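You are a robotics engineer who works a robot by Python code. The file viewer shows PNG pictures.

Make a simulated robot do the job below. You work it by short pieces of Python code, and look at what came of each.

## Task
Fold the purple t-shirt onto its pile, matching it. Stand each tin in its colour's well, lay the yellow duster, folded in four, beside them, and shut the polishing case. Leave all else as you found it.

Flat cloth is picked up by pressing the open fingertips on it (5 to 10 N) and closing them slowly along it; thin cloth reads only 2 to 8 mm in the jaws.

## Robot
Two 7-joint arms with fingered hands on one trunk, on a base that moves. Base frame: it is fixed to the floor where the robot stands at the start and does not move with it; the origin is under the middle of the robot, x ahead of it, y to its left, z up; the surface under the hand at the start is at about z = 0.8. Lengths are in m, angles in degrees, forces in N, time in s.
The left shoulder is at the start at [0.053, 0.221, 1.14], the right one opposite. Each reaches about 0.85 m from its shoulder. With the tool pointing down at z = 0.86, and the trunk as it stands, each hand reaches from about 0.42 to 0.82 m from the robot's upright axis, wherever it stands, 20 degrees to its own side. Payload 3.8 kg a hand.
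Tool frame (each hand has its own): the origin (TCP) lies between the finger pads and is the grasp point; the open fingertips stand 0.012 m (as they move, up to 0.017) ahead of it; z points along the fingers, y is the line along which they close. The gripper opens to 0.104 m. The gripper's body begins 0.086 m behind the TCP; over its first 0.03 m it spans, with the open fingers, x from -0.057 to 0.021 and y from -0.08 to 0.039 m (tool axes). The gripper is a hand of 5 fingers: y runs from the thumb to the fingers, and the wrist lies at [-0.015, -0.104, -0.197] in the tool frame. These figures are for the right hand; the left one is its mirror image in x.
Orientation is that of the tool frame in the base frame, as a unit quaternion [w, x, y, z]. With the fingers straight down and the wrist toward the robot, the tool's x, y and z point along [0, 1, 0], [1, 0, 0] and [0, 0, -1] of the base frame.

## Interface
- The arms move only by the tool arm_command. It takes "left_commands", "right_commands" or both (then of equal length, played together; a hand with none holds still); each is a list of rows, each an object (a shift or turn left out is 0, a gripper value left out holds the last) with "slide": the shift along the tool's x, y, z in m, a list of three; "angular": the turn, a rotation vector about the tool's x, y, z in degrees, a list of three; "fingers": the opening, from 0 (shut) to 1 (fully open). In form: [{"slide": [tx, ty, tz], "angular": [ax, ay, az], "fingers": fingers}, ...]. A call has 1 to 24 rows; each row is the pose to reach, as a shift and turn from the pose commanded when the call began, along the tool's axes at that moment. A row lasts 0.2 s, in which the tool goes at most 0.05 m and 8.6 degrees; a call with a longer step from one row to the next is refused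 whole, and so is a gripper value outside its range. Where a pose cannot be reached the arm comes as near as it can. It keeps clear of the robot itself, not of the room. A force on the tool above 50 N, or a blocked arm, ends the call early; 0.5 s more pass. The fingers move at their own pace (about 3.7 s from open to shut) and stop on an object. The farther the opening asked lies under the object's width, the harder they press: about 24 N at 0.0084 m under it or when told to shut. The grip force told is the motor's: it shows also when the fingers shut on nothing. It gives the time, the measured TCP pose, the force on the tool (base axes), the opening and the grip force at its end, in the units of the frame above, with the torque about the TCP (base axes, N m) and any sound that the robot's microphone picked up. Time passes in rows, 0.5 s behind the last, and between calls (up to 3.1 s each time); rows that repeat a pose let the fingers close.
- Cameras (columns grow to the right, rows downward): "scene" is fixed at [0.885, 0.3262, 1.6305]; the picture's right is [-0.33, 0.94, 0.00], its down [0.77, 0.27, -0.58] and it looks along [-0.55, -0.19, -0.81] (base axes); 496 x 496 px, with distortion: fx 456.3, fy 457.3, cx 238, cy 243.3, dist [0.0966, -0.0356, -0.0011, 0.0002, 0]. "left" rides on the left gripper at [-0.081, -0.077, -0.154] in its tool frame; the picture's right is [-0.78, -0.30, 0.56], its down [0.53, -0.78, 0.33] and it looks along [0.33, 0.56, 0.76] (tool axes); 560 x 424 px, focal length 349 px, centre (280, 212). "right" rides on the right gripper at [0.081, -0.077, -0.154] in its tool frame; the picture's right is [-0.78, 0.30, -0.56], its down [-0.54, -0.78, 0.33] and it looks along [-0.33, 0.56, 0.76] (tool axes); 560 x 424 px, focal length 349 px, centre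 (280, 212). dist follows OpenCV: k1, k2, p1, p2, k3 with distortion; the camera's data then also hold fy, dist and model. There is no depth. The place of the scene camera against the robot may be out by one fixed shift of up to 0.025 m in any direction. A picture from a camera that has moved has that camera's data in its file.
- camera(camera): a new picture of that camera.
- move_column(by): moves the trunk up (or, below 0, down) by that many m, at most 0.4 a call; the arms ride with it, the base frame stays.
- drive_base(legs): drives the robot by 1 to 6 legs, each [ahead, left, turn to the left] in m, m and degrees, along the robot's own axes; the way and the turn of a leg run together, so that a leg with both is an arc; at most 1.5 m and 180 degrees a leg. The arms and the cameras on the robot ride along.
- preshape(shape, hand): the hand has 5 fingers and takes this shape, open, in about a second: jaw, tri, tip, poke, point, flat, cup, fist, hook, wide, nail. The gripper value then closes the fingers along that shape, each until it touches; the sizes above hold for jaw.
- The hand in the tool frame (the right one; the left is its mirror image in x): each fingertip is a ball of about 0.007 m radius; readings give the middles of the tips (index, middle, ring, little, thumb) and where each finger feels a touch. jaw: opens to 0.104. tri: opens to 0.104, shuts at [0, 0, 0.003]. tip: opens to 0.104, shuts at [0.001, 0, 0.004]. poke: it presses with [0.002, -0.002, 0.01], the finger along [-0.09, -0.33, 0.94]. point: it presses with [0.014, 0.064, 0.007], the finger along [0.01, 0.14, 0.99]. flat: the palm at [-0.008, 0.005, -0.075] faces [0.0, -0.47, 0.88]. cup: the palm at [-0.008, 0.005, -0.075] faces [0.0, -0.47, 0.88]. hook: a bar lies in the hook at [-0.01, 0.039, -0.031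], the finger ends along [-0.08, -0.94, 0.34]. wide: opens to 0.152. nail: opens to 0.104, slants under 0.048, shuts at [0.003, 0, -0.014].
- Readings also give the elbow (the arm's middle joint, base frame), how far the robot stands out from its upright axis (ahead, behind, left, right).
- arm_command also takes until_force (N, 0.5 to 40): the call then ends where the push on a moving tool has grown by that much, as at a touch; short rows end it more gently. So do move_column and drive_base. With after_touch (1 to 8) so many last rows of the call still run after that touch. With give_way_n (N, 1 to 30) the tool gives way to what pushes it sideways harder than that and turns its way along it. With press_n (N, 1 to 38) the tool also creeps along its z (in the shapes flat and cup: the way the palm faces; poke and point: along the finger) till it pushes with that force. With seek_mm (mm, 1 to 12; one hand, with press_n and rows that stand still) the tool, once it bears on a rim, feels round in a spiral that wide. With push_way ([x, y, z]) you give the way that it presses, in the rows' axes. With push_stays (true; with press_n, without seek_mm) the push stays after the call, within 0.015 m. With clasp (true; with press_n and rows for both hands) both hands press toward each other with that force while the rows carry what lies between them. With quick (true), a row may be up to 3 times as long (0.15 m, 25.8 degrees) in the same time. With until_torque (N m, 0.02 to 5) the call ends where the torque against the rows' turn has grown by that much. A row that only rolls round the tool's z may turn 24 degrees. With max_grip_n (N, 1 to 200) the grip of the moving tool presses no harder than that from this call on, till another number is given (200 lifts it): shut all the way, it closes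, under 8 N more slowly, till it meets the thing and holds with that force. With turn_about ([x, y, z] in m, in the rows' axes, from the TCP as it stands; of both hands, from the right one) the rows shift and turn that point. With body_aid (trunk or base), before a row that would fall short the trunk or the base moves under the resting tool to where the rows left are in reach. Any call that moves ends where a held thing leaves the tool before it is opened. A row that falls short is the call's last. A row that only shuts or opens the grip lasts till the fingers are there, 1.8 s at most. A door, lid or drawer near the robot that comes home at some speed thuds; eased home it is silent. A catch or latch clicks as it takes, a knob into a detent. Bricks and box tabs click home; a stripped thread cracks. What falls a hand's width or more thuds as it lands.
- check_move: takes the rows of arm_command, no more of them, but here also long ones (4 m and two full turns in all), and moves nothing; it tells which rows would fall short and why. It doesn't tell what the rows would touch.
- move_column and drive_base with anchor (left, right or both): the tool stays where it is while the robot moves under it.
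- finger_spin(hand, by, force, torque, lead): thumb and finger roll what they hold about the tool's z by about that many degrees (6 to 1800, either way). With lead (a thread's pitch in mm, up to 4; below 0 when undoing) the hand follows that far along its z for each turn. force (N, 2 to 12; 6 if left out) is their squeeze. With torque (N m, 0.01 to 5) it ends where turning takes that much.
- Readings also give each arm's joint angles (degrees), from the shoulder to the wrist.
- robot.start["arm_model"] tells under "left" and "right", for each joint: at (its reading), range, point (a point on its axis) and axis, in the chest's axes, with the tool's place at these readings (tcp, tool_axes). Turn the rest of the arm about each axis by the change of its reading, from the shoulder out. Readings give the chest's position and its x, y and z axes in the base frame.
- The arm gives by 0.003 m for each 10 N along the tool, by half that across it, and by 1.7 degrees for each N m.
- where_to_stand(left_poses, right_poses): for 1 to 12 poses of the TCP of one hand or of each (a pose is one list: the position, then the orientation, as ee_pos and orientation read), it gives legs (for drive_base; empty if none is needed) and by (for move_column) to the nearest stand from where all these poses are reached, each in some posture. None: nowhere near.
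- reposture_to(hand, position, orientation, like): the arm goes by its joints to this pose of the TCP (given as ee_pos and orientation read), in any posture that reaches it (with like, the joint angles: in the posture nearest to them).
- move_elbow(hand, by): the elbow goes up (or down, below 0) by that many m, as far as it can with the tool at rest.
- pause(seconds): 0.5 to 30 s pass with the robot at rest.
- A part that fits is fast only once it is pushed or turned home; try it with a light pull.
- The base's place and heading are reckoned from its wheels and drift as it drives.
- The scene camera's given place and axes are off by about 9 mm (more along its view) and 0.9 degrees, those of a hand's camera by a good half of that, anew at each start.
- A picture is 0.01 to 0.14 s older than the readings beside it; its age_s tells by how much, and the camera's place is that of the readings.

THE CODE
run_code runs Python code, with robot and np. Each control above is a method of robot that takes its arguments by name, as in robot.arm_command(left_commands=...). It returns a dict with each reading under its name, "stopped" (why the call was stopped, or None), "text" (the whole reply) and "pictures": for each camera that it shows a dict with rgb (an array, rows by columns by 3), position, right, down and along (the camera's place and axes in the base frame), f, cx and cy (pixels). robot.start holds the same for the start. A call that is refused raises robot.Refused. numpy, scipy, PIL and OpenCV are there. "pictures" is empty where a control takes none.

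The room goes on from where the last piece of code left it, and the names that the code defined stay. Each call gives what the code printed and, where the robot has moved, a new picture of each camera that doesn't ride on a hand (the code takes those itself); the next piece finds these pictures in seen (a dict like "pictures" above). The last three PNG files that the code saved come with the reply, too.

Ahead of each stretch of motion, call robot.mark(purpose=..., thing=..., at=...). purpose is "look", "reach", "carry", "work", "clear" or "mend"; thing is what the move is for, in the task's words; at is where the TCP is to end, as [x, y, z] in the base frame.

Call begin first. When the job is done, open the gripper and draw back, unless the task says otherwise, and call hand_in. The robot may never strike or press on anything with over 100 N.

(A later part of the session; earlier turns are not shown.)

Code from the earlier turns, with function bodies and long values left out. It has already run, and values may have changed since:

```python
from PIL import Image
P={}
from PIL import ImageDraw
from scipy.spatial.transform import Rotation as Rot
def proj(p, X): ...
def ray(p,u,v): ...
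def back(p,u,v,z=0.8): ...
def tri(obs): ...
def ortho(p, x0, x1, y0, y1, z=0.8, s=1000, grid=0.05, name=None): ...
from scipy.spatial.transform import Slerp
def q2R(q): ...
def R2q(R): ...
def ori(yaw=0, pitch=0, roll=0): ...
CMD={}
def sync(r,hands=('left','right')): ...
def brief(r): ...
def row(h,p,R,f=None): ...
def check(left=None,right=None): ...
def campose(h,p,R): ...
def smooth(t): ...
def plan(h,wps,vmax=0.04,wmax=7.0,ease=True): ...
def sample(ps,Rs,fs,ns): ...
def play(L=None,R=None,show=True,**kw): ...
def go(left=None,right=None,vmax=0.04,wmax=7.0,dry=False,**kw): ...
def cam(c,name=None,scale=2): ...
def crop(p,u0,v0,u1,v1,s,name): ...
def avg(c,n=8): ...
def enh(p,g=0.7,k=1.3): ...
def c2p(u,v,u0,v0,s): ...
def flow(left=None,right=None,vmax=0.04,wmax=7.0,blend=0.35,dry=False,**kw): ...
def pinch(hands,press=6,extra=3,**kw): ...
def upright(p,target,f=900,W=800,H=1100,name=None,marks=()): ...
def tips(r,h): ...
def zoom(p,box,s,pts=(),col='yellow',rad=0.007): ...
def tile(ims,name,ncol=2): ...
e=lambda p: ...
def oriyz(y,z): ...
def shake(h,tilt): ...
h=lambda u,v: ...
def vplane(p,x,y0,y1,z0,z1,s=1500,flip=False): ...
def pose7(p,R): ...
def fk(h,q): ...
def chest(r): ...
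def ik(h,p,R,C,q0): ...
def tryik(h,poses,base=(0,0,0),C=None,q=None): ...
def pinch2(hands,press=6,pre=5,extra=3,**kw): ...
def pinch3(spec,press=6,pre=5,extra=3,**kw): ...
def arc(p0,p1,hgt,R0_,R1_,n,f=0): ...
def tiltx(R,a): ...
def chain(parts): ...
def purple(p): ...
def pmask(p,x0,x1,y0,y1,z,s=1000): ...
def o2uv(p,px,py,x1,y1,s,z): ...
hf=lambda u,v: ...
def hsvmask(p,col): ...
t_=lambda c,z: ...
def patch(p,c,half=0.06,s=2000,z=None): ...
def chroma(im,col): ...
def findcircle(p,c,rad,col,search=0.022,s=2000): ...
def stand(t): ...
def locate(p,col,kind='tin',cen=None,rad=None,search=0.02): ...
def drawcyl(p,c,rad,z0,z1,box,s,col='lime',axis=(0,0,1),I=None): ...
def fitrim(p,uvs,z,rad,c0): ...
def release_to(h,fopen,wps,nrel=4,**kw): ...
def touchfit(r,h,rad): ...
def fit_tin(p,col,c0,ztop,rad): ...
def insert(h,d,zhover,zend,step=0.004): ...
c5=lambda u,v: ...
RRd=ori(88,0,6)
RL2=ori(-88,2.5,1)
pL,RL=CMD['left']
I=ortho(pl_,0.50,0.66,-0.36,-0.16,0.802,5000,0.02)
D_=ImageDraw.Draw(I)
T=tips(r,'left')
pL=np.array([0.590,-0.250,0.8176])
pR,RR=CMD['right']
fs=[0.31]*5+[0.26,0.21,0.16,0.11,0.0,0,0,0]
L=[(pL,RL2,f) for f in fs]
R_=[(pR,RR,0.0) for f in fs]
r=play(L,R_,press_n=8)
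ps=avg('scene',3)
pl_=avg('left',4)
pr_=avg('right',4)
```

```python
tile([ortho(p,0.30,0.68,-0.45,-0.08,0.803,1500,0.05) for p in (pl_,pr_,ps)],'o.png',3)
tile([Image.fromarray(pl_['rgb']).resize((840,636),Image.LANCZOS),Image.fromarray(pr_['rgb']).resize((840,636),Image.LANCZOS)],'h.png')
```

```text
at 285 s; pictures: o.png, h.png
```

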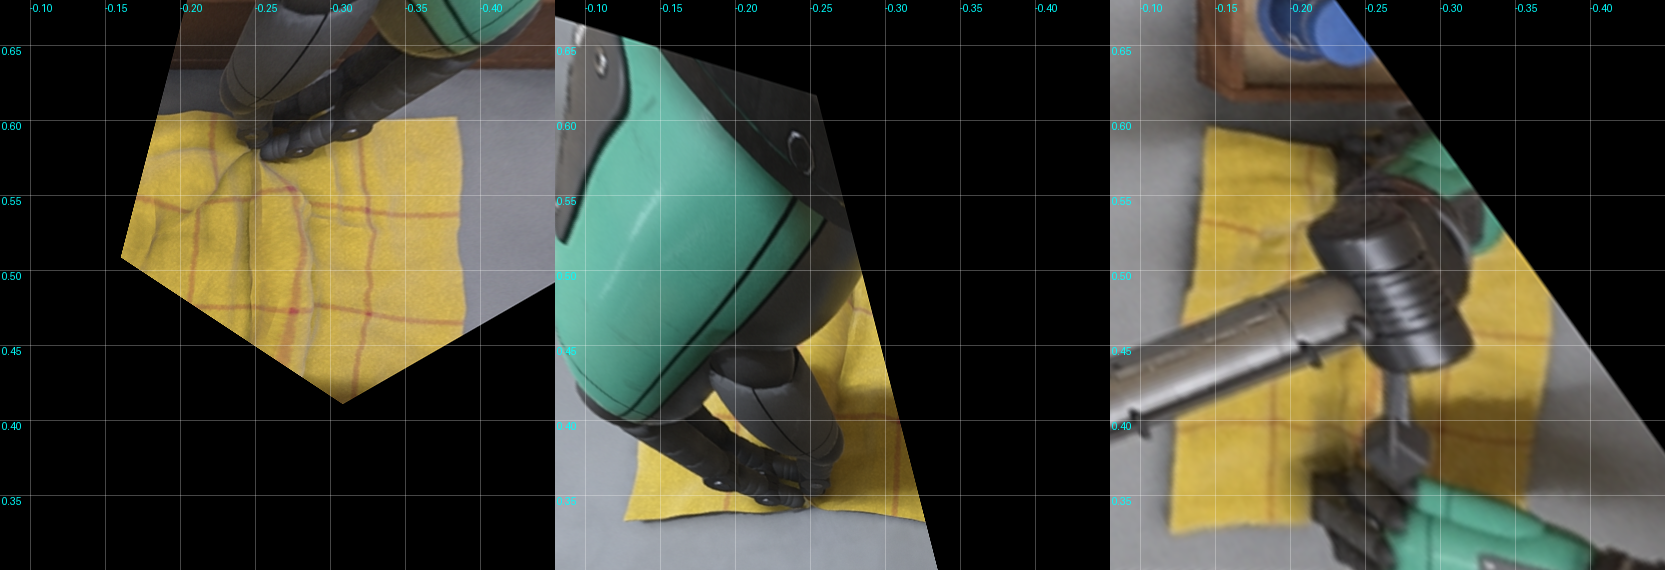

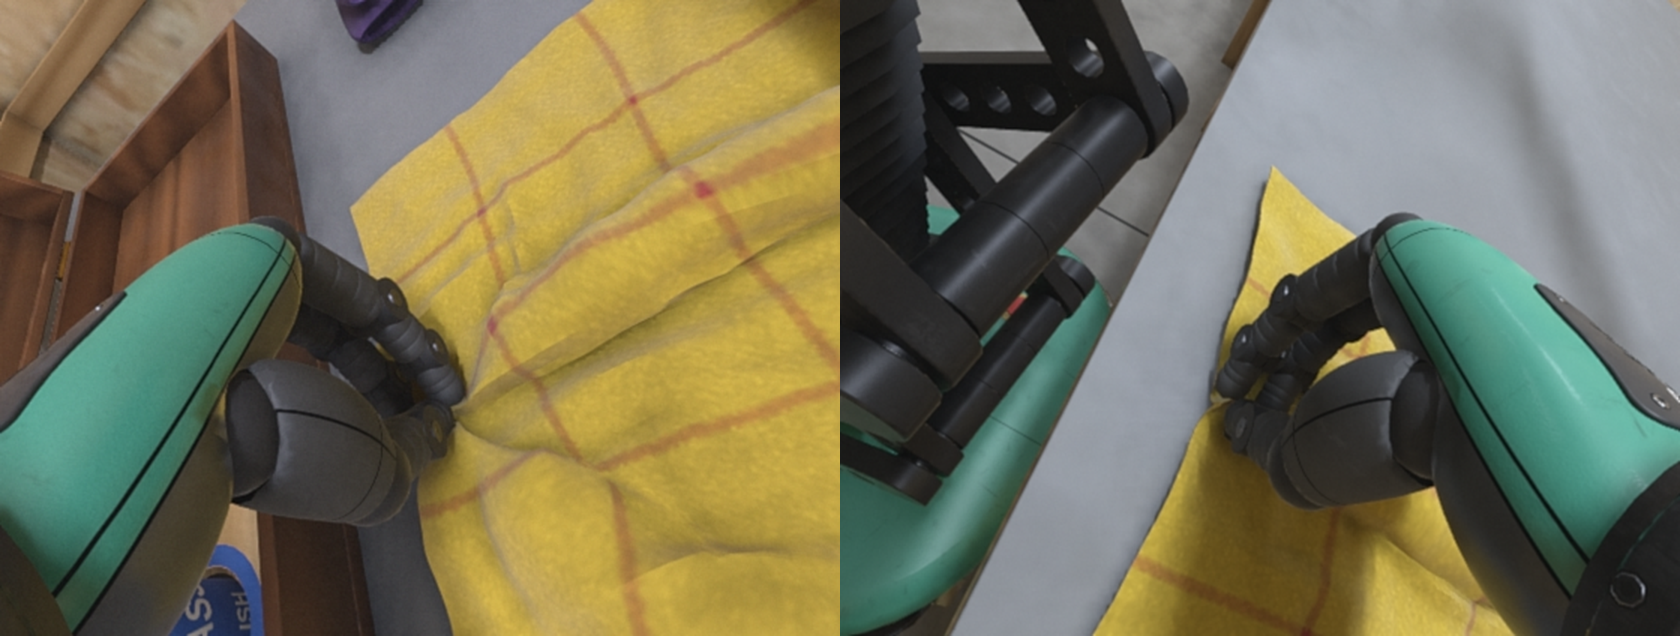

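```python
robot.mark(purpose='mend',thing='yellow duster',at=[0.590,-0.256,0.818])
pL,RL=CMD['left']; pL=np.array(pL)
L=[(pL+[0,0.019*k/4,0],RL2,0.05+0.36*k/4) for k in (1,2,3,4)]+[(pL+[0,0.019,0],RL2,0.41)]*2
r=play(L,None,press_n=5)
RL3=ori(-88,1.0,1)
L=[(np.array([0.590,-0.234,0.824]),RL2,0.41),(np.array([0.590,-0.245,0.830]),RL3,0.27),(np.array([0.590,-0.254,0.827]),RL3,0.27),(np.array([0.590,-0.256,0.823]),RL3,0.27)]
r=play(L,None)
def showtips(r,p,h,x0,x1,y0,y1,name='z.png',z=0.802,s=5000):
    I=ortho(p,x0,x1,y0,y1,z,s,0.02); D_=ImageDraw.Draw(I); T=tips(r,h); print(np.round(T[[0,1,4]],4))
    for t in [T[0],T[1],T[4]]:
        c=((y1-t[1])*s,(x1-t[0])*s); q=0.007*s; D_.ellipse([c[0]-q,c[1]-q,c[0]+q,c[1]+q],outline=(255,0,255))
    if name: I.save(name)
    return I
pl_=avg('left',3); showtips(r,pl_,'left',0.48,0.64,-0.40,-0.16)
Image.fromarray(pl_['rgb']).resize((1120,848),Image.LANCZOS).save('h.png')
```

```text
t 287.0 stopped None
  left [0.5904, -0.231, 0.8129] y [ 0.03 -1.    0.03] z [ 0.02 -0.03 -1.  ] F [0.3, 0.2, 0.6] w 0.0383 g 0.1 J [71.6, 33.0, -79.1, 95.3, 82.2, -51.3, -25.4]
  right [0.359, -0.2493, 0.8114] y [0.05 1.   0.  ] z [-0.1   0.01 -1.  ] F [-0.6, -0.7, 8.8] w 0.0053 g 24.0 J [57.7, 66.5, -78.4, 137.3, 83.7, -53.3, -31.4]
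  left_mean force [-0.3, -0.8, 7.69]
  right_mean force [0.01, 0.11, 8.06]
  left joints allow a turn about the tool's z of [140.0, -180.0]
t 288.3 stopped None
  left [0.5901, -0.2564, 0.8212] y [ 0.03 -1.    0.02] z [ 0.01 -0.02 -1.  ] F [0.0, 0.1, 0.6] w 0.0257 g 0.1 J [73.0, 28.3, -79.1, 92.5, 81.0, -53.1, -22.7]
  right [0.3591, -0.2494, 0.8115] y [0.05 1.   0.  ] z [-0.1   0.01 -1.  ] F [-0.8, 0.0, 8.2] w 0.0053 g 24.0 J [57.7, 66.4, -78.4, 137.4, 83.7, -53.3, -31.4]
  left joints allow a turn about the tool's z of [140.0, -190.0]
[[ 0.5819 -0.2776  0.8175]
 [ 0.6    -0.2767  0.8181]
 [ 0.5895 -0.2346  0.8176]]
at 288 s; pictures: scene, z.png, h.png
```

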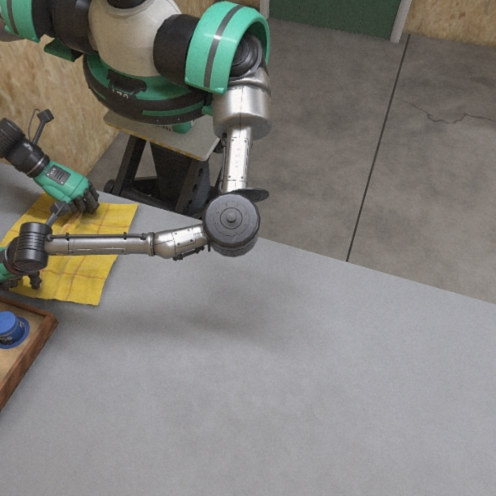

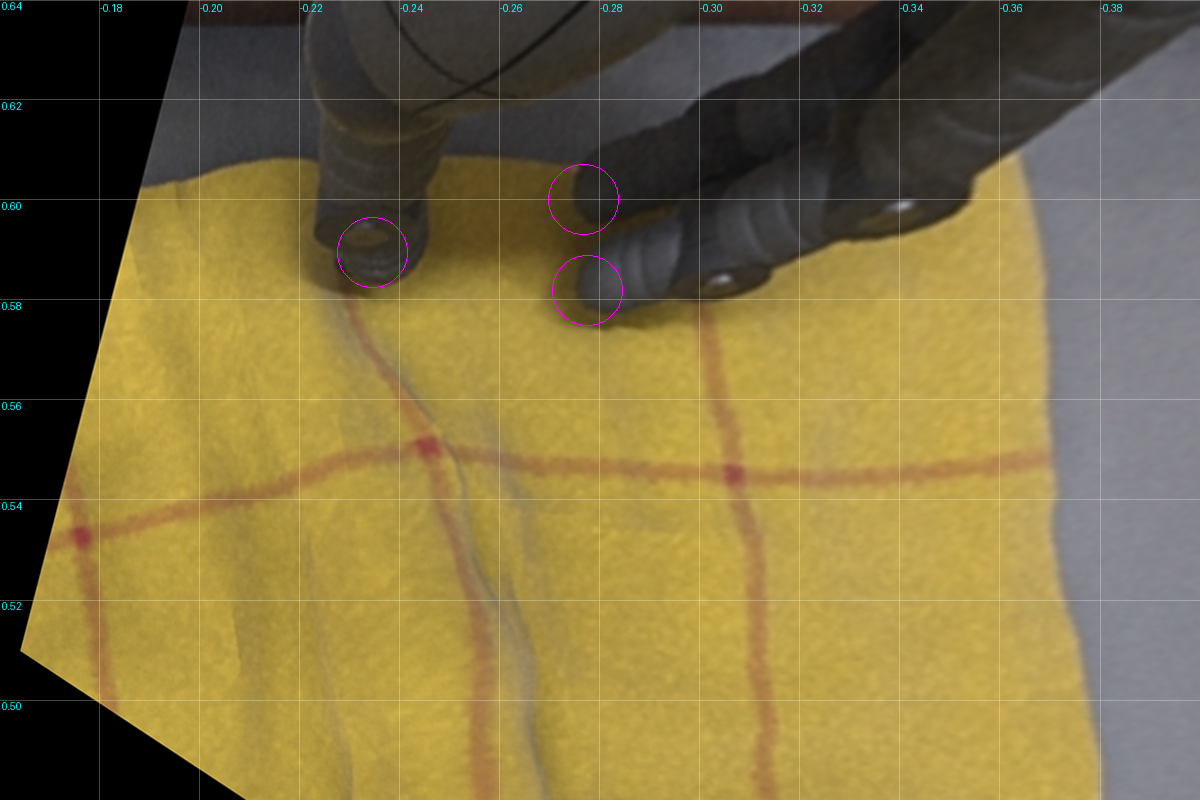

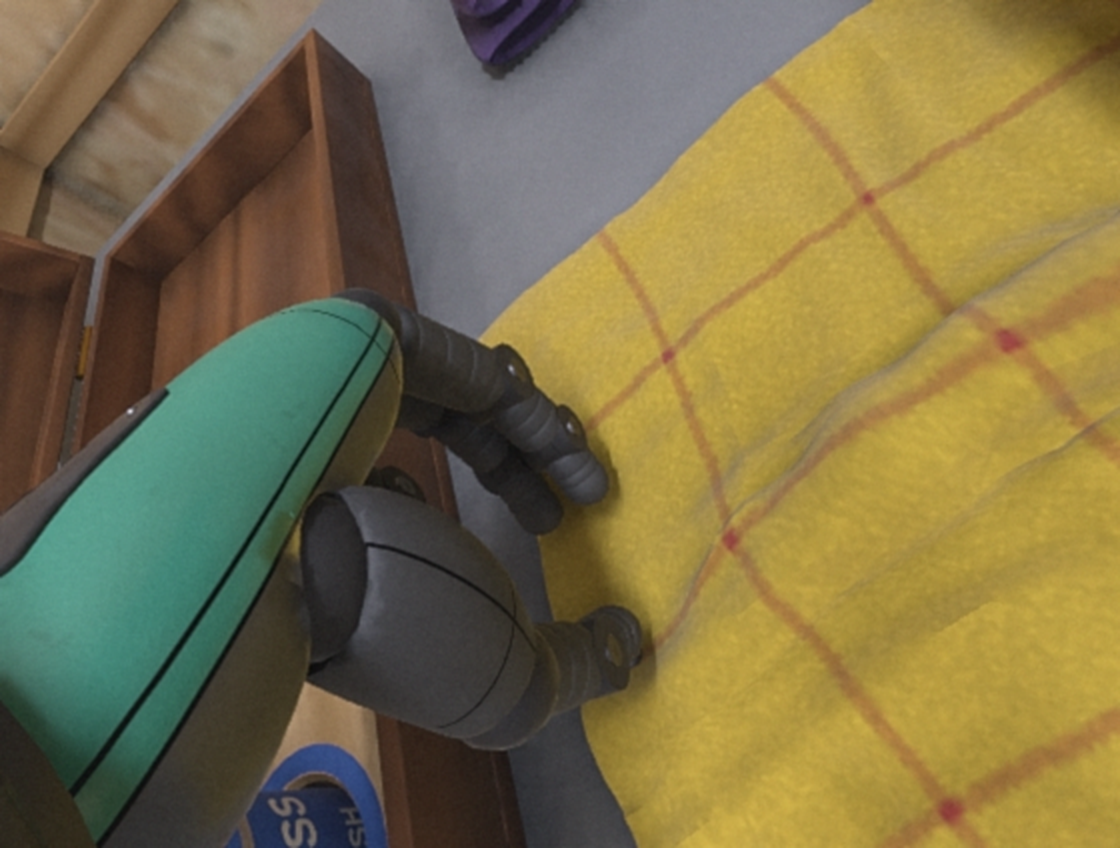

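```python
RL3=ori(-86,0.8,1)
robot.mark(purpose='work',thing='yellow duster',at=[0.590,-0.229,0.812])
L=[(np.array([0.590,-0.243,0.824]),RL3,0.27),(np.array([0.590,-0.230,0.822]),RL3,0.27),(np.array([0.590,-0.229,0.817]),RL3,0.27)]
r=play(L,None)
pL=np.array([0.590,-0.229,0.817])
fs=[0.27]*4+[0.225,0.18,0.135,0.135]
r=play([(pL,RL3,f) for f in fs],None,press_n=8)
pl_=avg('left',3); showtips(r,pl_,'left',0.48,0.64,-0.38,-0.14)
Image.fromarray(pl_['rgb']).resize((1120,848),Image.LANCZOS).save('h.png')
print(r['text'][:700])
```

```text
t 289.3 stopped None
  left [0.5902, -0.229, 0.8157] y [ 0.07 -1.    0.02] z [ 0.02 -0.02 -1.  ] F [-0.1, 0.1, 0.5] w 0.0258 g 0.1 J [71.6, 33.5, -78.8, 96.8, 79.5, -51.9, -21.4]
  right [0.3591, -0.2495, 0.8115] y [0.05 1.   0.01] z [-0.1   0.01 -1.  ] F [-0.8, 0.1, 8.3] w 0.0053 g 24.0 J [57.7, 66.5, -78.4, 137.4, 83.7, -53.3, -31.4]
  left joints allow a turn about the tool's z of [150.0, -180.0]
t 292.0 stopped None
  left [0.5905, -0.2316, 0.8137] y [ 0.07 -1.    0.03] z [ 0.02 -0.03 -1.  ] F [0.3, -1.2, 10.9] w 0.0136 g 0.0 J [71.2, 33.1, -78.8, 96.4, 79.3, -51.4, -21.6]
  right [0.359, -0.2495, 0.8115] y [0.05 1.   0.  ] z [-0.1   0.01 -1.  ] F [0.2, 0.4, 8.0] w 0.0053 g 24.7 J [57.7, 66.4, -78.4, 137.3, 83.7, -53.3, -31.4]
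  left_mean force [-0.03, 0.15, 7.04]
  right_mean force [-0.1, -0.04, 8.09]
  left joints allow a turn about the tool's z of [150.0, -180.0]
[[ 0.5836 -0.2445  0.8107]
 [ 0.599  -0.245   0.8116]
 [ 0.5902 -0.2215  0.8124]]
time_s: 292.0
left_ee_pos: [0.5905, -0.2316, 0.8137]
left_orientation: [0.013, 0.999, 0.035, 0.012]
left_force: [0.3, -1.2, 10.9]
left_mean force: [-0.03, 0.15, 7.04]
left_moment: [0.04, 0.03, -0.03]
left_gripper_width: 0.0136
left_finger_force: 0.0
left_shape: tri
left_fingertips: [[-0.0079, 0.0123, 0.0031], [0.0075, 0.0139, 0.0026], [0.0253, -0.0071, -0.0556], [0.0369, -0.0083, -0.0622], [0.0004, -0.0101, 0.001]]
left_joint angles: [71.2, 33.1, -78.8, 96.4, 79.3, -51.4, -21.6]
left_elbow: [0.4521, 0.1751, 1.029]
right_ee_pos: [0.359, -0.2495, 0.8115]
right_orientation: [-0.048, 0.024, 0.999, 0.003]
right_force: [0.2, 0.4, 8.0]
right_mean force: [-0.1, -0.04, 8.09]
right_moment: [0.05, -0.0
at 292 s; pictures: scene, z.png, h.png
```

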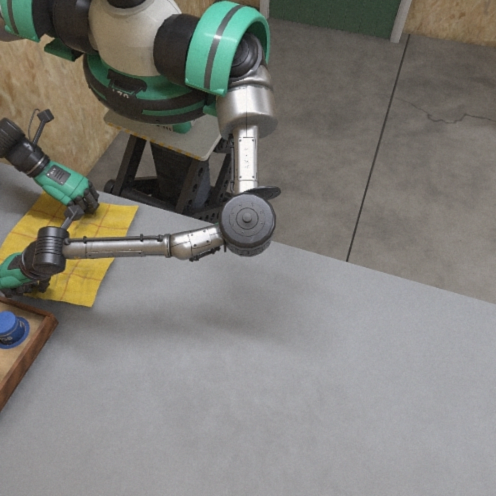

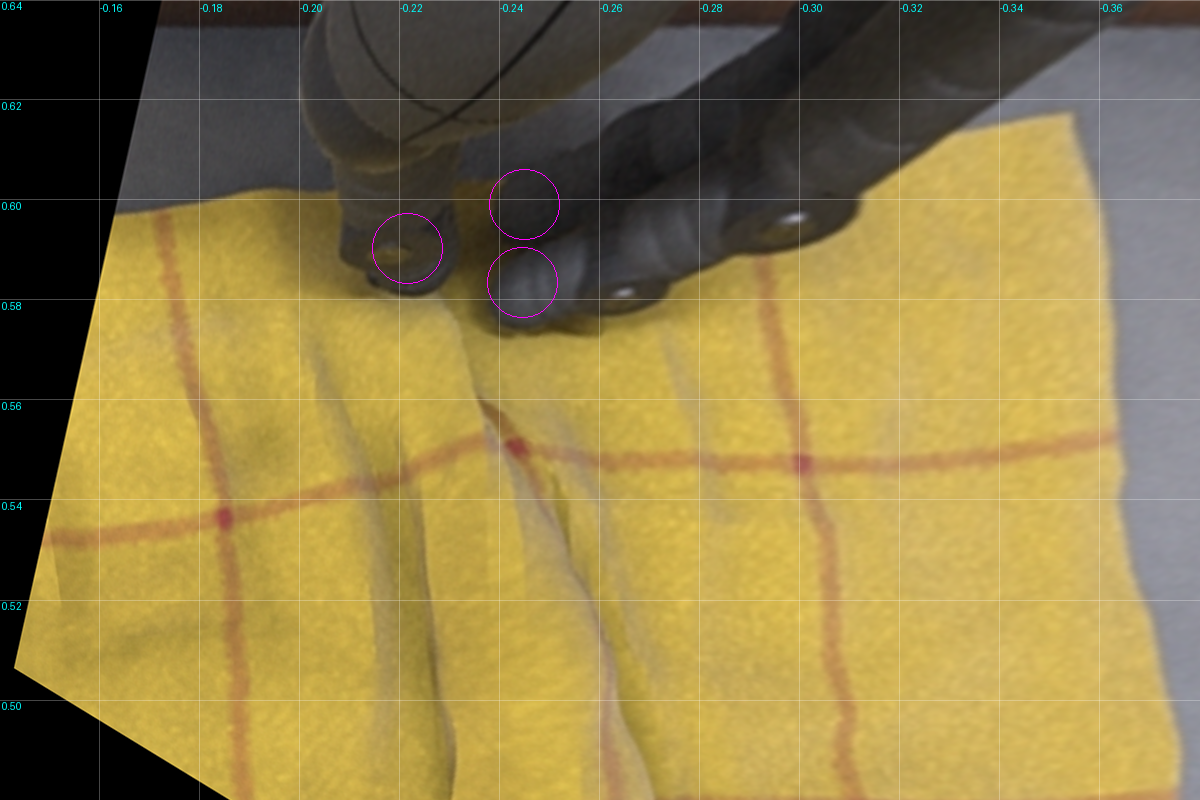

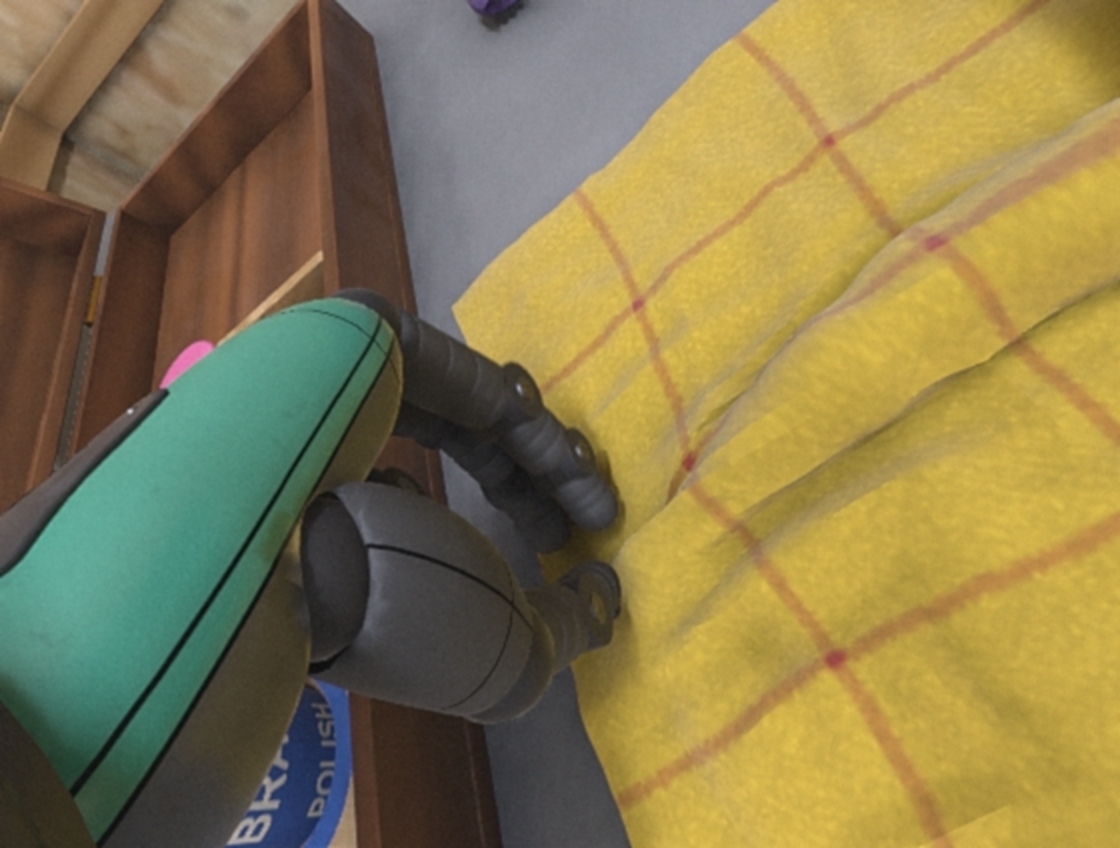

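```python
pL,RL=CMD['left']
r=play([(pL,RL3,0.0)]*4,None,press_n=7)
pl_=avg('left',3); showtips(r,pl_,'left',0.48,0.64,-0.38,-0.14)
Image.fromarray(pl_['rgb']).resize((1120,848),Image.LANCZOS).save('h.png')
print(r['text'][:700])
```

```text
t 293.4 stopped None
  left [0.5903, -0.2298, 0.815] y [ 0.07 -1.    0.01] z [ 0.01 -0.01 -1.  ] F [-0.5, 0.6, 7.6] w 0.0 g 24.3 J [71.8, 32.7, -78.8, 95.9, 79.7, -53.0, -21.2]
  right [0.359, -0.2495, 0.8115] y [0.05 1.   0.  ] z [-0.1   0.01 -1.  ] F [0.0, -0.1, 7.8] w 0.0053 g 23.8 J [57.7, 66.4, -78.4, 137.3, 83.7, -53.3, -31.4]
  left_mean force [-0.25, 0.43, 8.84]
  right_mean force [0.08, -0.21, 8.03]
  left joints allow a turn about the tool's z of [150.0, -180.0]
[[ 0.5813 -0.2326  0.8102]
 [ 0.5984 -0.2325  0.8092]
 [ 0.5904 -0.2263  0.8123]]
time_s: 293.4
left_ee_pos: [0.5903, -0.2298, 0.815]
left_orientation: [0.003, 0.999, 0.036, 0.006]
left_force: [-0.5, 0.6, 7.6]
left_mean force: [-0.25, 0.43, 8.84]
left_moment: [0.05, 0.01, -0.05]
left_gripper_width: 0.0
left_finger_force: 24.3
left_shape: tri
left_fingertips: [[-0.0092, 0.0021, 0.0047], [0.0078, 0.0032, 0.0059], [0.0253, -0.0071, -0.0556], [0.0363, -0.008, -0.0633], [0.0003, -0.0035, 0.0027]]
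left_joint angles: [71.8, 32.7, -78.8, 95.9, 79.7, -53.0, -21.2]
left_elbow: [0.454, 0.173, 1.031]
right_ee_pos: [0.359, -0.2495, 0.8115]
right_orientation: [-0.048, 0.024, 0.999, 0.003]
right_force: [0.0, -0.1, 7.8]
right_mean force: [0.08, -0.21, 8.03]
right_moment: [0.06, -0.02, 0.
at 293 s; pictures: scene, z.png, h.png
```

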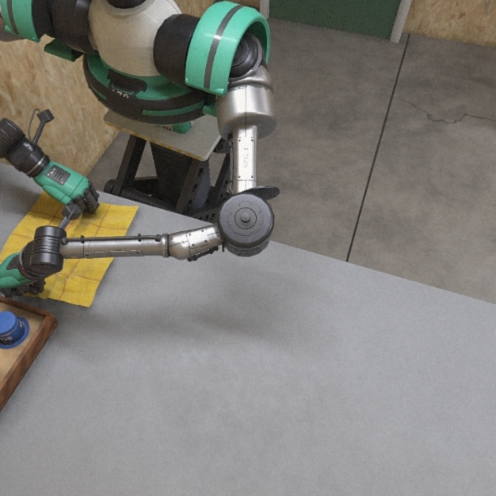

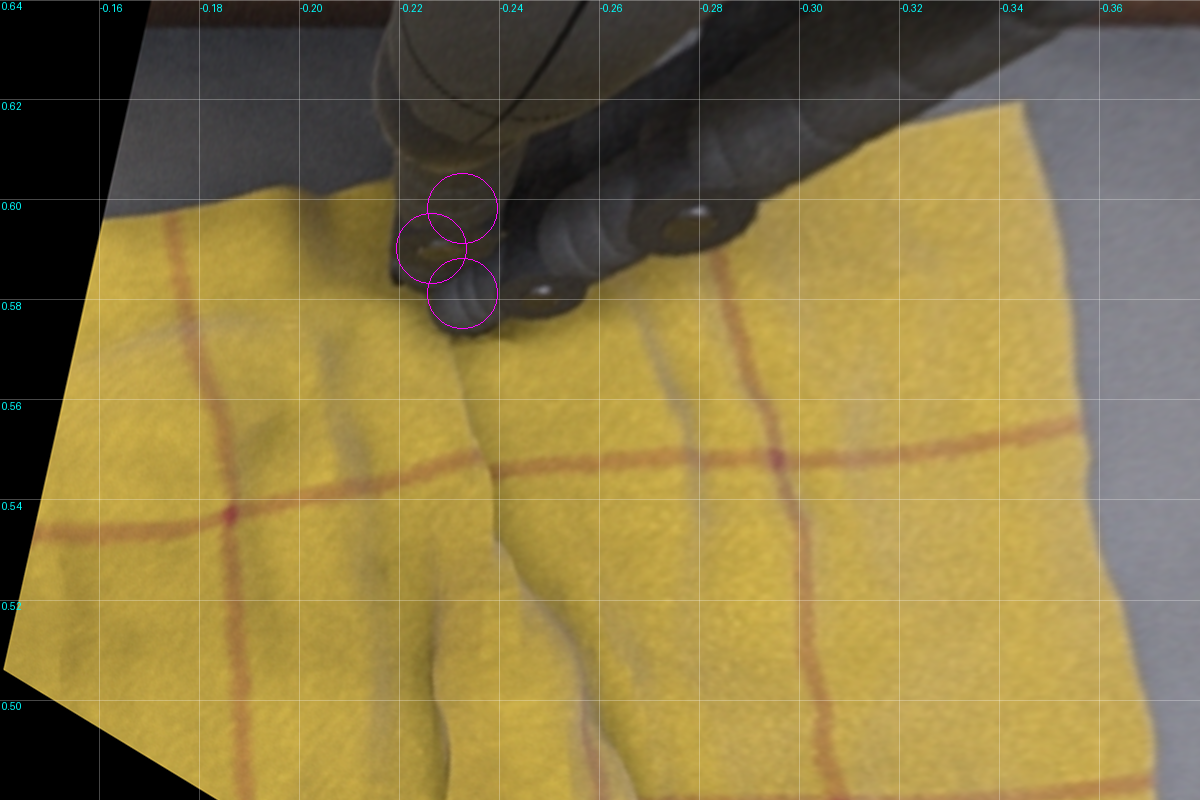

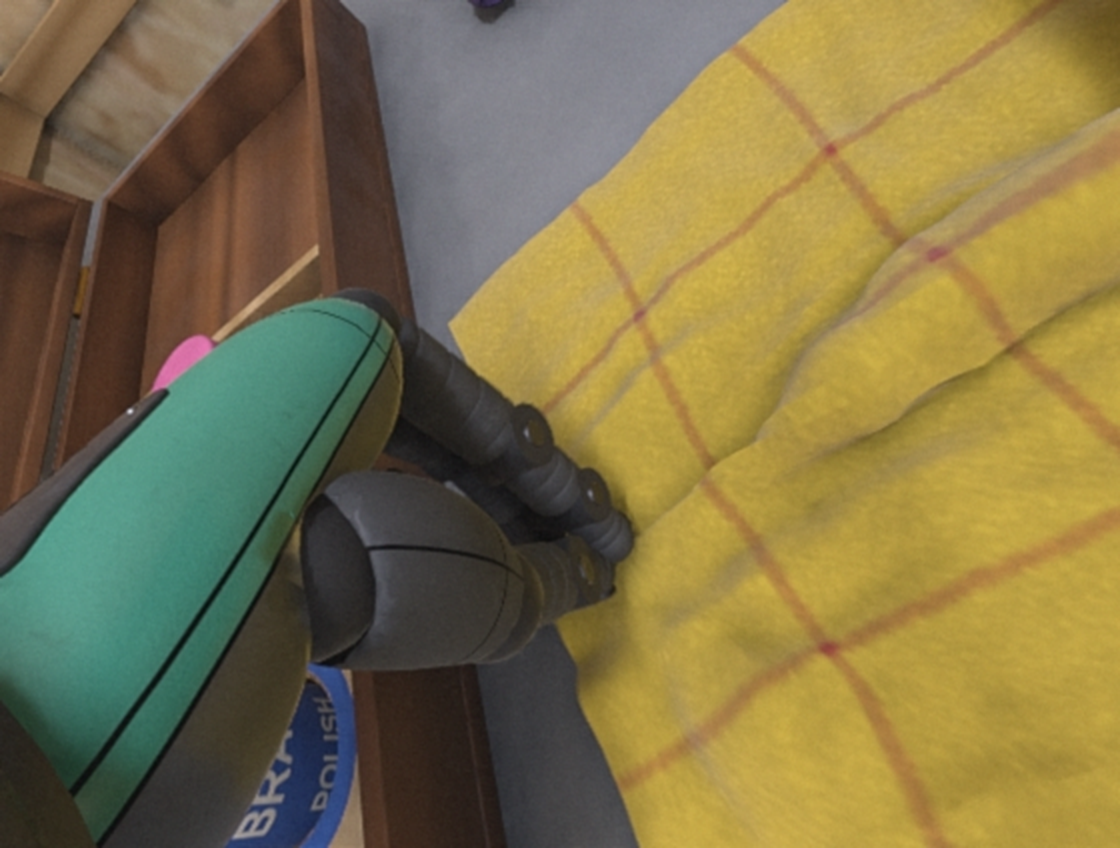

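```python
robot.mark(purpose='work',thing='yellow duster',at=[0.590,-0.228,0.855])
r=flow(left=[((0.590,-0.228,0.855),RL3,0.0)],right=[((0.359,-0.247,0.853),RRd,0.0)],vmax=0.015)
ps=avg('scene',3); pl_=avg('left',3); pr_=avg('right',3)
tile([Image.fromarray(pl_['rgb']).resize((840,636),Image.LANCZOS),Image.fromarray(pr_['rgb']).resize((840,636),Image.LANCZOS)],'h.png')
```

```text
t 295.1 stopped None
  left [0.5905, -0.2276, 0.8512] y [ 0.07 -1.    0.01] z [ 0.01 -0.01 -1.  ] F [-0.1, 0.2, 0.4] w 0.0 g 3.0 J [74.2, 34.0, -76.4, 98.9, 81.5, -56.3, -19.4]
  right [0.3598, -0.2476, 0.8503] y [ 0.04  1.   -0.  ] z [-0.1   0.   -0.99] F [0.0, -0.3, -0.3] w 0.0051 g 23.7 J [61.3, 66.7, -74.4, 140.3, 88.6, -57.9, -28.3]
  left joints allow a turn about the tool's z of [150.0, -180.0]
  right joints allow a turn about the tool's z of [10.0, -190.0]
at 295 s; pictures: scene, h.png
```

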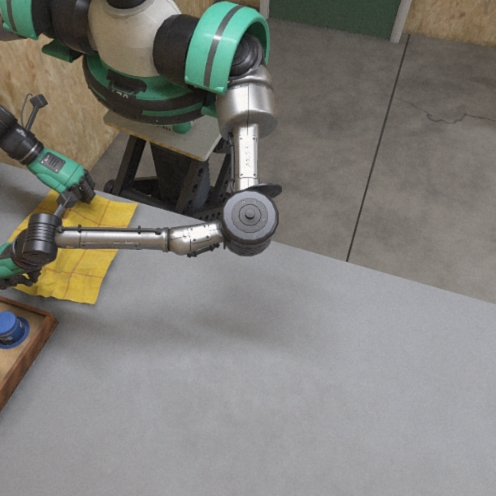

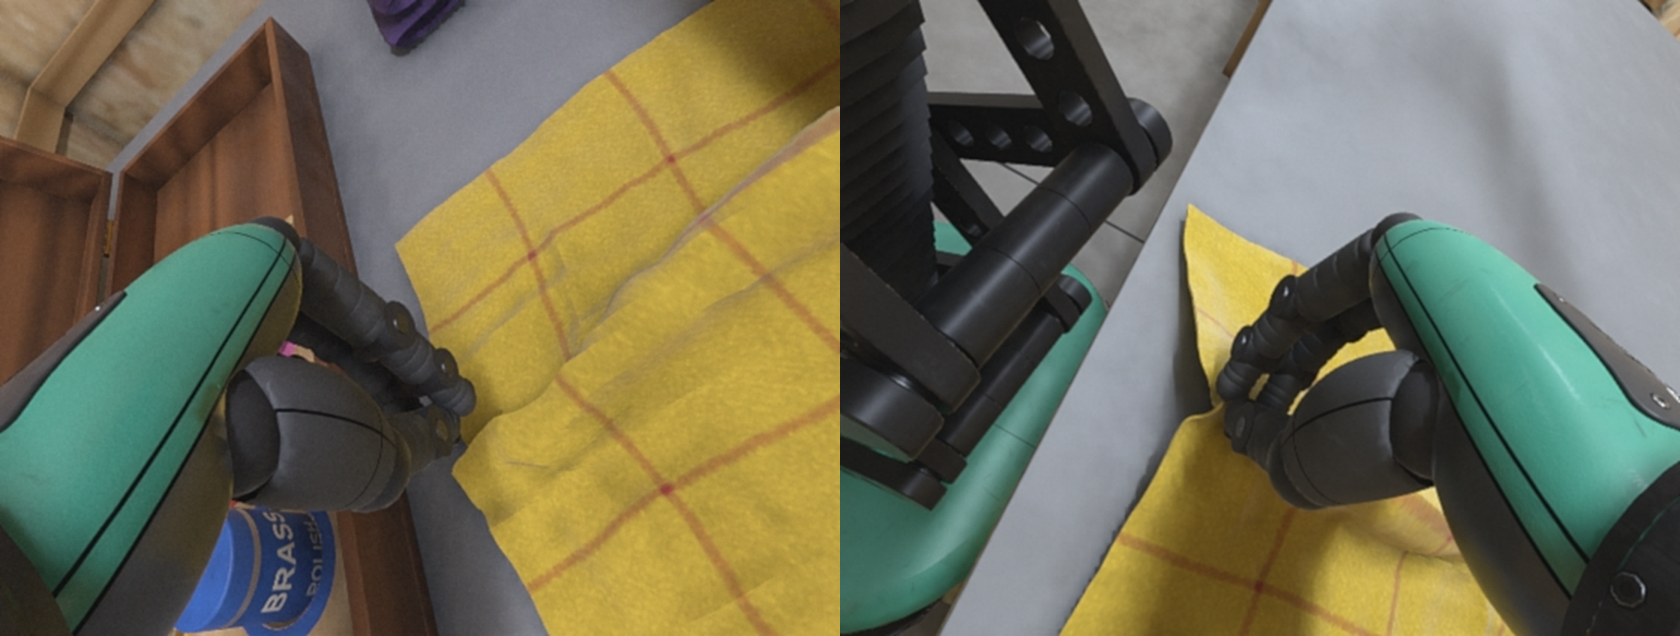

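```python
showtips(r,pl_,'left',0.42,0.64,-0.40,-0.12,s=4000)
tile([ortho(p,0.30,0.68,-0.45,-0.08,0.803,1500,0.05) for p in (pl_,pr_,ps)],'o.png',3)
Image.fromarray(pl_['rgb'][150:424,250:520]).resize((1080,1096),Image.LANCZOS).save('h.png')
```

```text
[[ 0.5804 -0.2321  0.8469]
 [ 0.6005 -0.2288  0.8481]
 [ 0.5894 -0.2258  0.8494]]
at 295 s; pictures: z.png, o.png, h.png
```

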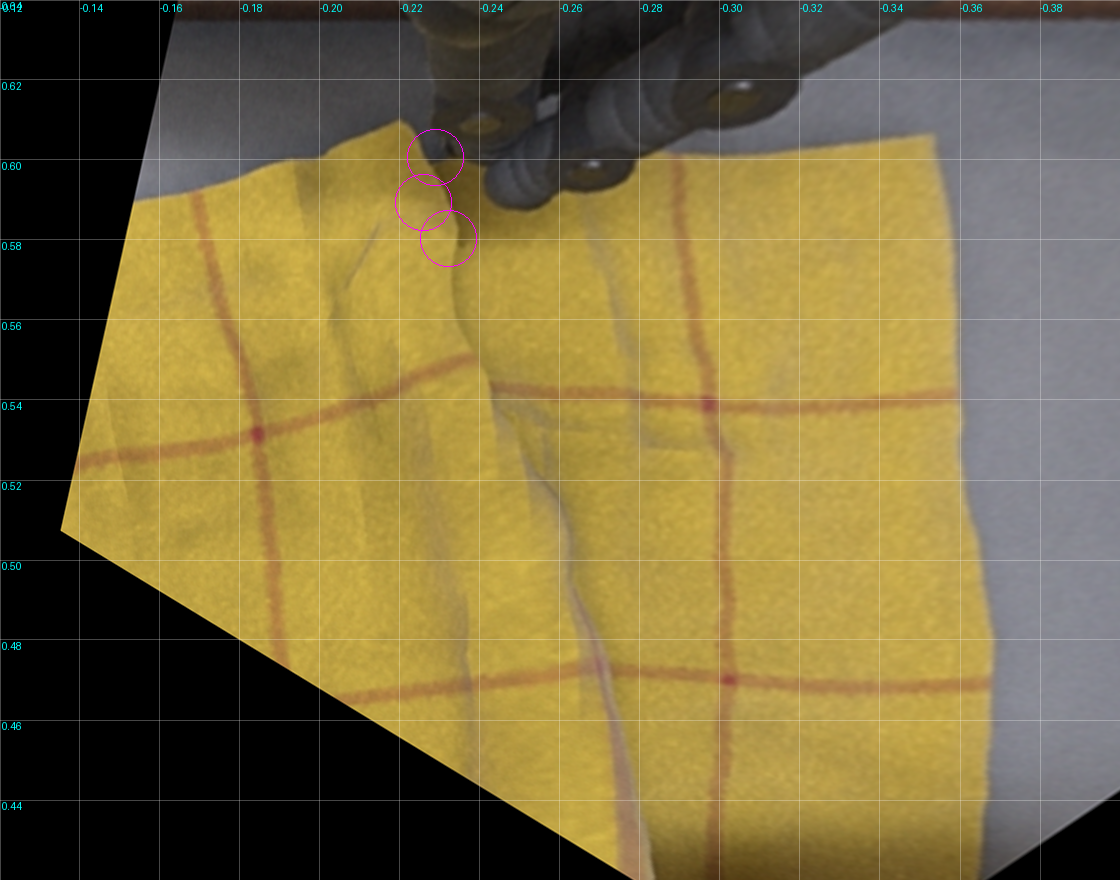

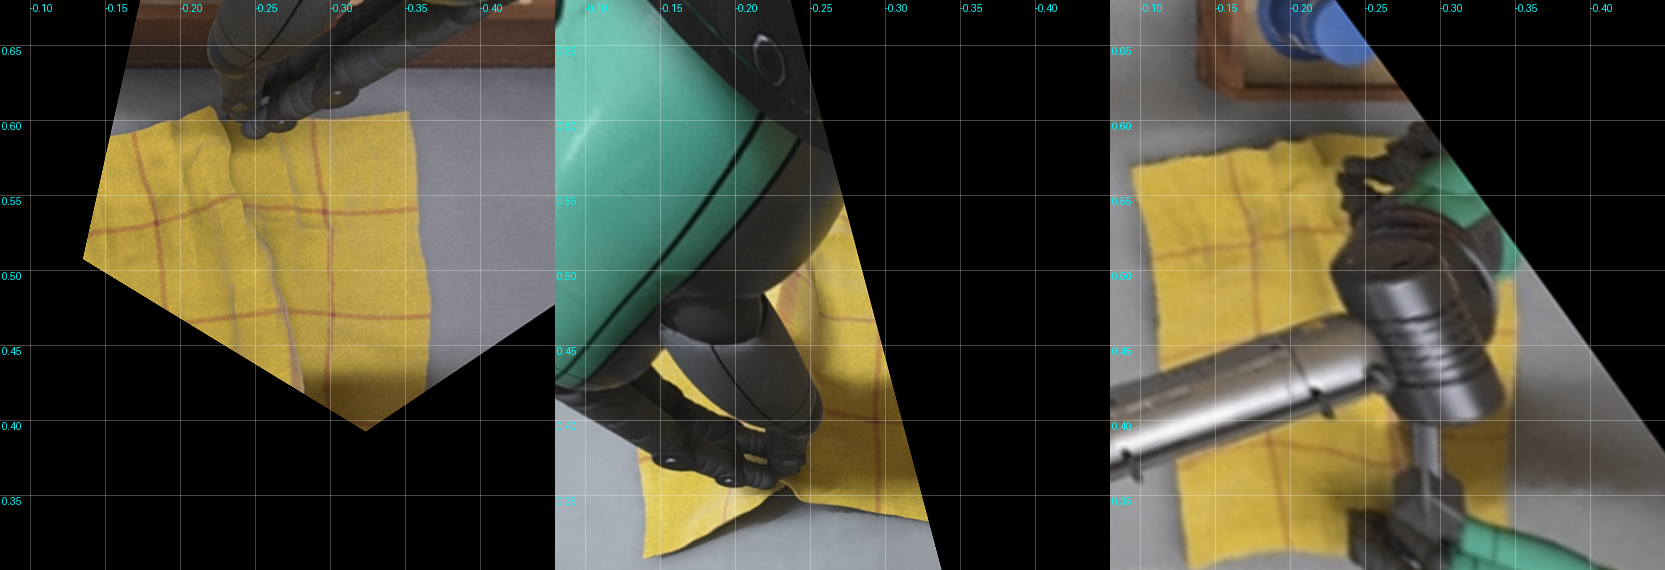

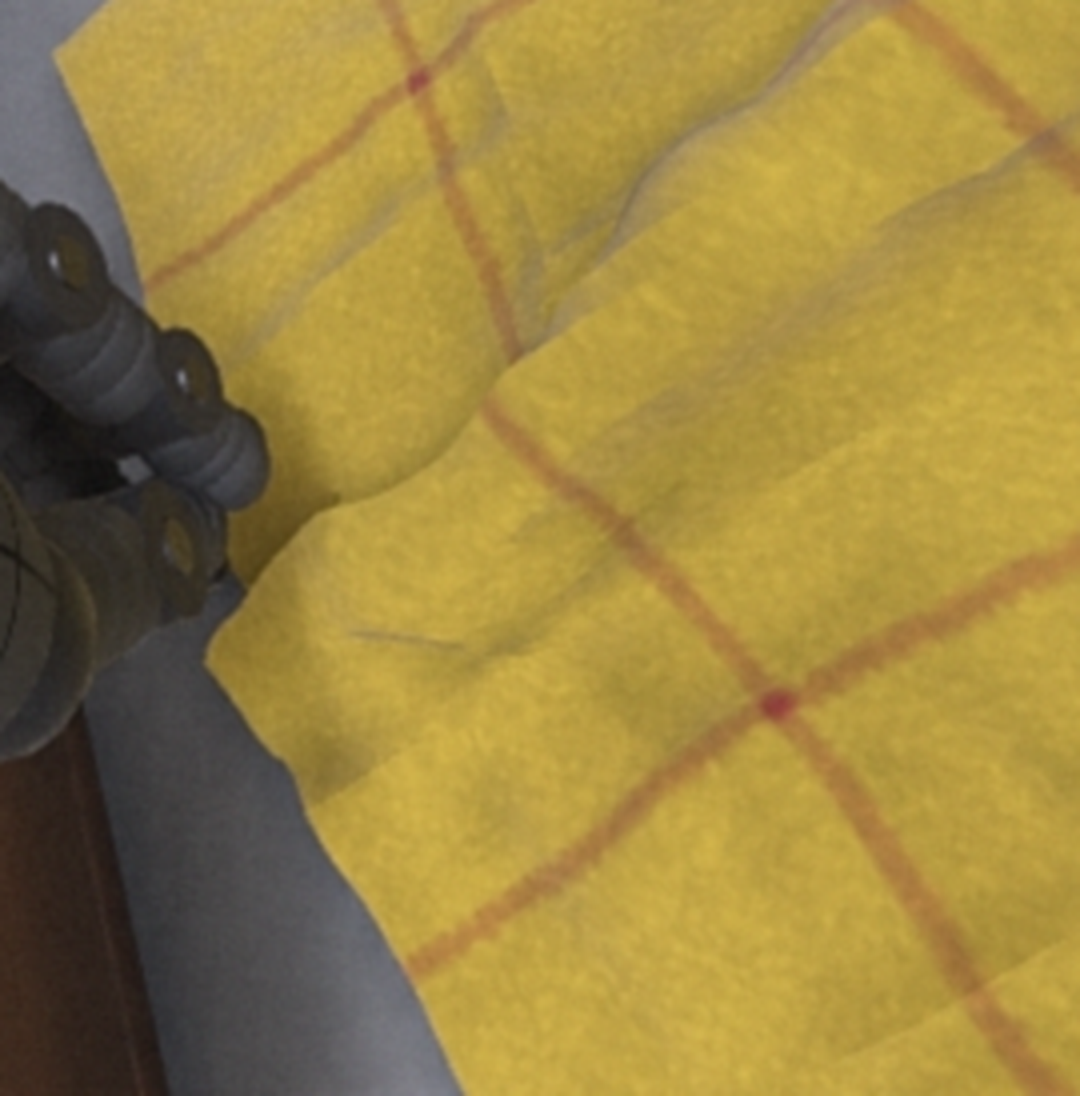

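```python
RL4=ori(-86,1.6,1.5)
robot.mark(purpose='mend',thing='yellow duster',at=[0.580,-0.231,0.812])
pL=np.array([0.580,-0.231,0.818])
L=[(np.array([0.586,-0.229,0.848]),RL4,0.38),(np.array([0.582,-0.230,0.845]),RL4,0.38),(np.array([0.580,-0.231,0.842]),RL4,0.38),(np.array([0.580,-0.231,0.839]),RL4,0.38),(np.array([0.580,-0.231,0.836]),RL4,0.38),(np.array([0.580,-0.231,0.832]),RL4,0.38),(np.array([0.580,-0.231,0.825]),RL4,0.38),(pL,RL4,0.38)]
r=play(L,None)
fs=[0.38]*4+[0.33,0.28,0.23,0.18,0.13,0.0,0,0,0]
r=play([(pL,RL4,f) for f in fs],None,press_n=7)
pl_=avg('left',3); showtips(r,pl_,'left',0.48,0.64,-0.38,-0.14)
Image.fromarray(pl_['rgb']).resize((1120,848),Image.LANCZOS).save('h.png')
print(r['text'][:700])
```

```text
t 297.3 stopped None
  left [0.5801, -0.2302, 0.8151] y [ 0.07 -1.    0.03] z [ 0.02 -0.03 -1.  ] F [-0.2, 0.2, 3.3] w 0.0371 g 0.0 J [70.2, 34.1, -78.2, 99.3, 77.3, -52.0, -19.4]
  right [0.3594, -0.2475, 0.8501] y [ 0.04  1.   -0.  ] z [-0.1   0.   -0.99] F [0.0, -0.4, -0.2] w 0.0051 g 24.3 J [61.3, 66.7, -74.5, 140.3, 88.6, -57.8, -28.3]
  left_touch [None, None, None, None, [-0.0036, -0.0311, 0.0132]]
  left joints allow a turn about the tool's z of [150.0, -180.0]
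t 302.2 stopped None
  left [0.5807, -0.2316, 0.8133] y [ 0.07 -1.    0.03] z [ 0.03 -0.03 -1.  ] F [0.9, -0.7, 7.0] w 0.0077 g 24.4 J [69.8, 34.0, -78.0, 99.0, 77.2, -51.5, -19.9]
  right [0.3593, -0.2475, 0.8501] y [ 0.04  1.   -0.  ] z [-0.1   0.   -0.99] F [0.2, -0.1, -0.1] w 0.0051 g 24.0 J [61.3, 66.7, -74.5, 140.3, 88.6, -57.8, -28.3]
  left_mean force [0.12, -0.02, 6.44]
  right_mean force [0.14, -0.21, -0.15]
  left joints allow a turn about the tool's z of [150.0, -120.0]
[[ 0.5736 -0.243   0.8109]
 [ 0.5906 -0.2381  0.8119]
 [ 0.5791 -0.2299  0.8137]]
time_s: 302.2
left_ee_pos: [0.5807, -0.2316, 0.8133]
left_orientation: [0.016, 0.999, 0.035, 0.012]
left_force: [0.9, -0.7, 7.0]
left_mean force: [0.12, -0.02, 6.44]
left_moment: [-0.08, 0.03, 0.0]
left_gripper_width: 0.0077
left_finger_force: 24.4
left_shape: tri
left_fingertips: [[-0.0079, 0.0108, 0.0026], [0.0094, 0.0071, 0.0018], [0.0252, -0.0041, -0.0652], [0.0368, -0.0048, -0.0695], [-0.0015, -0.0018, -0.0005]]
left_joint angles: [69.8, 34.0, -78.0, 99.0, 77.2, -51.5, -19.9]
left_elbow: [0.448, 0.18, 1.025]
right_ee_pos: [0.3593, -0.2475, 0.8501]
right_orientation: [-0.052, 0.02, 0.998, 0.0]
right_force: [0.2, -0.1, -0.1]
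right_mean force: [0.14, -0.21, -0.15]
right_moment: [0.03, 0.03
at 302 s; pictures: scene, z.png, h.png
```

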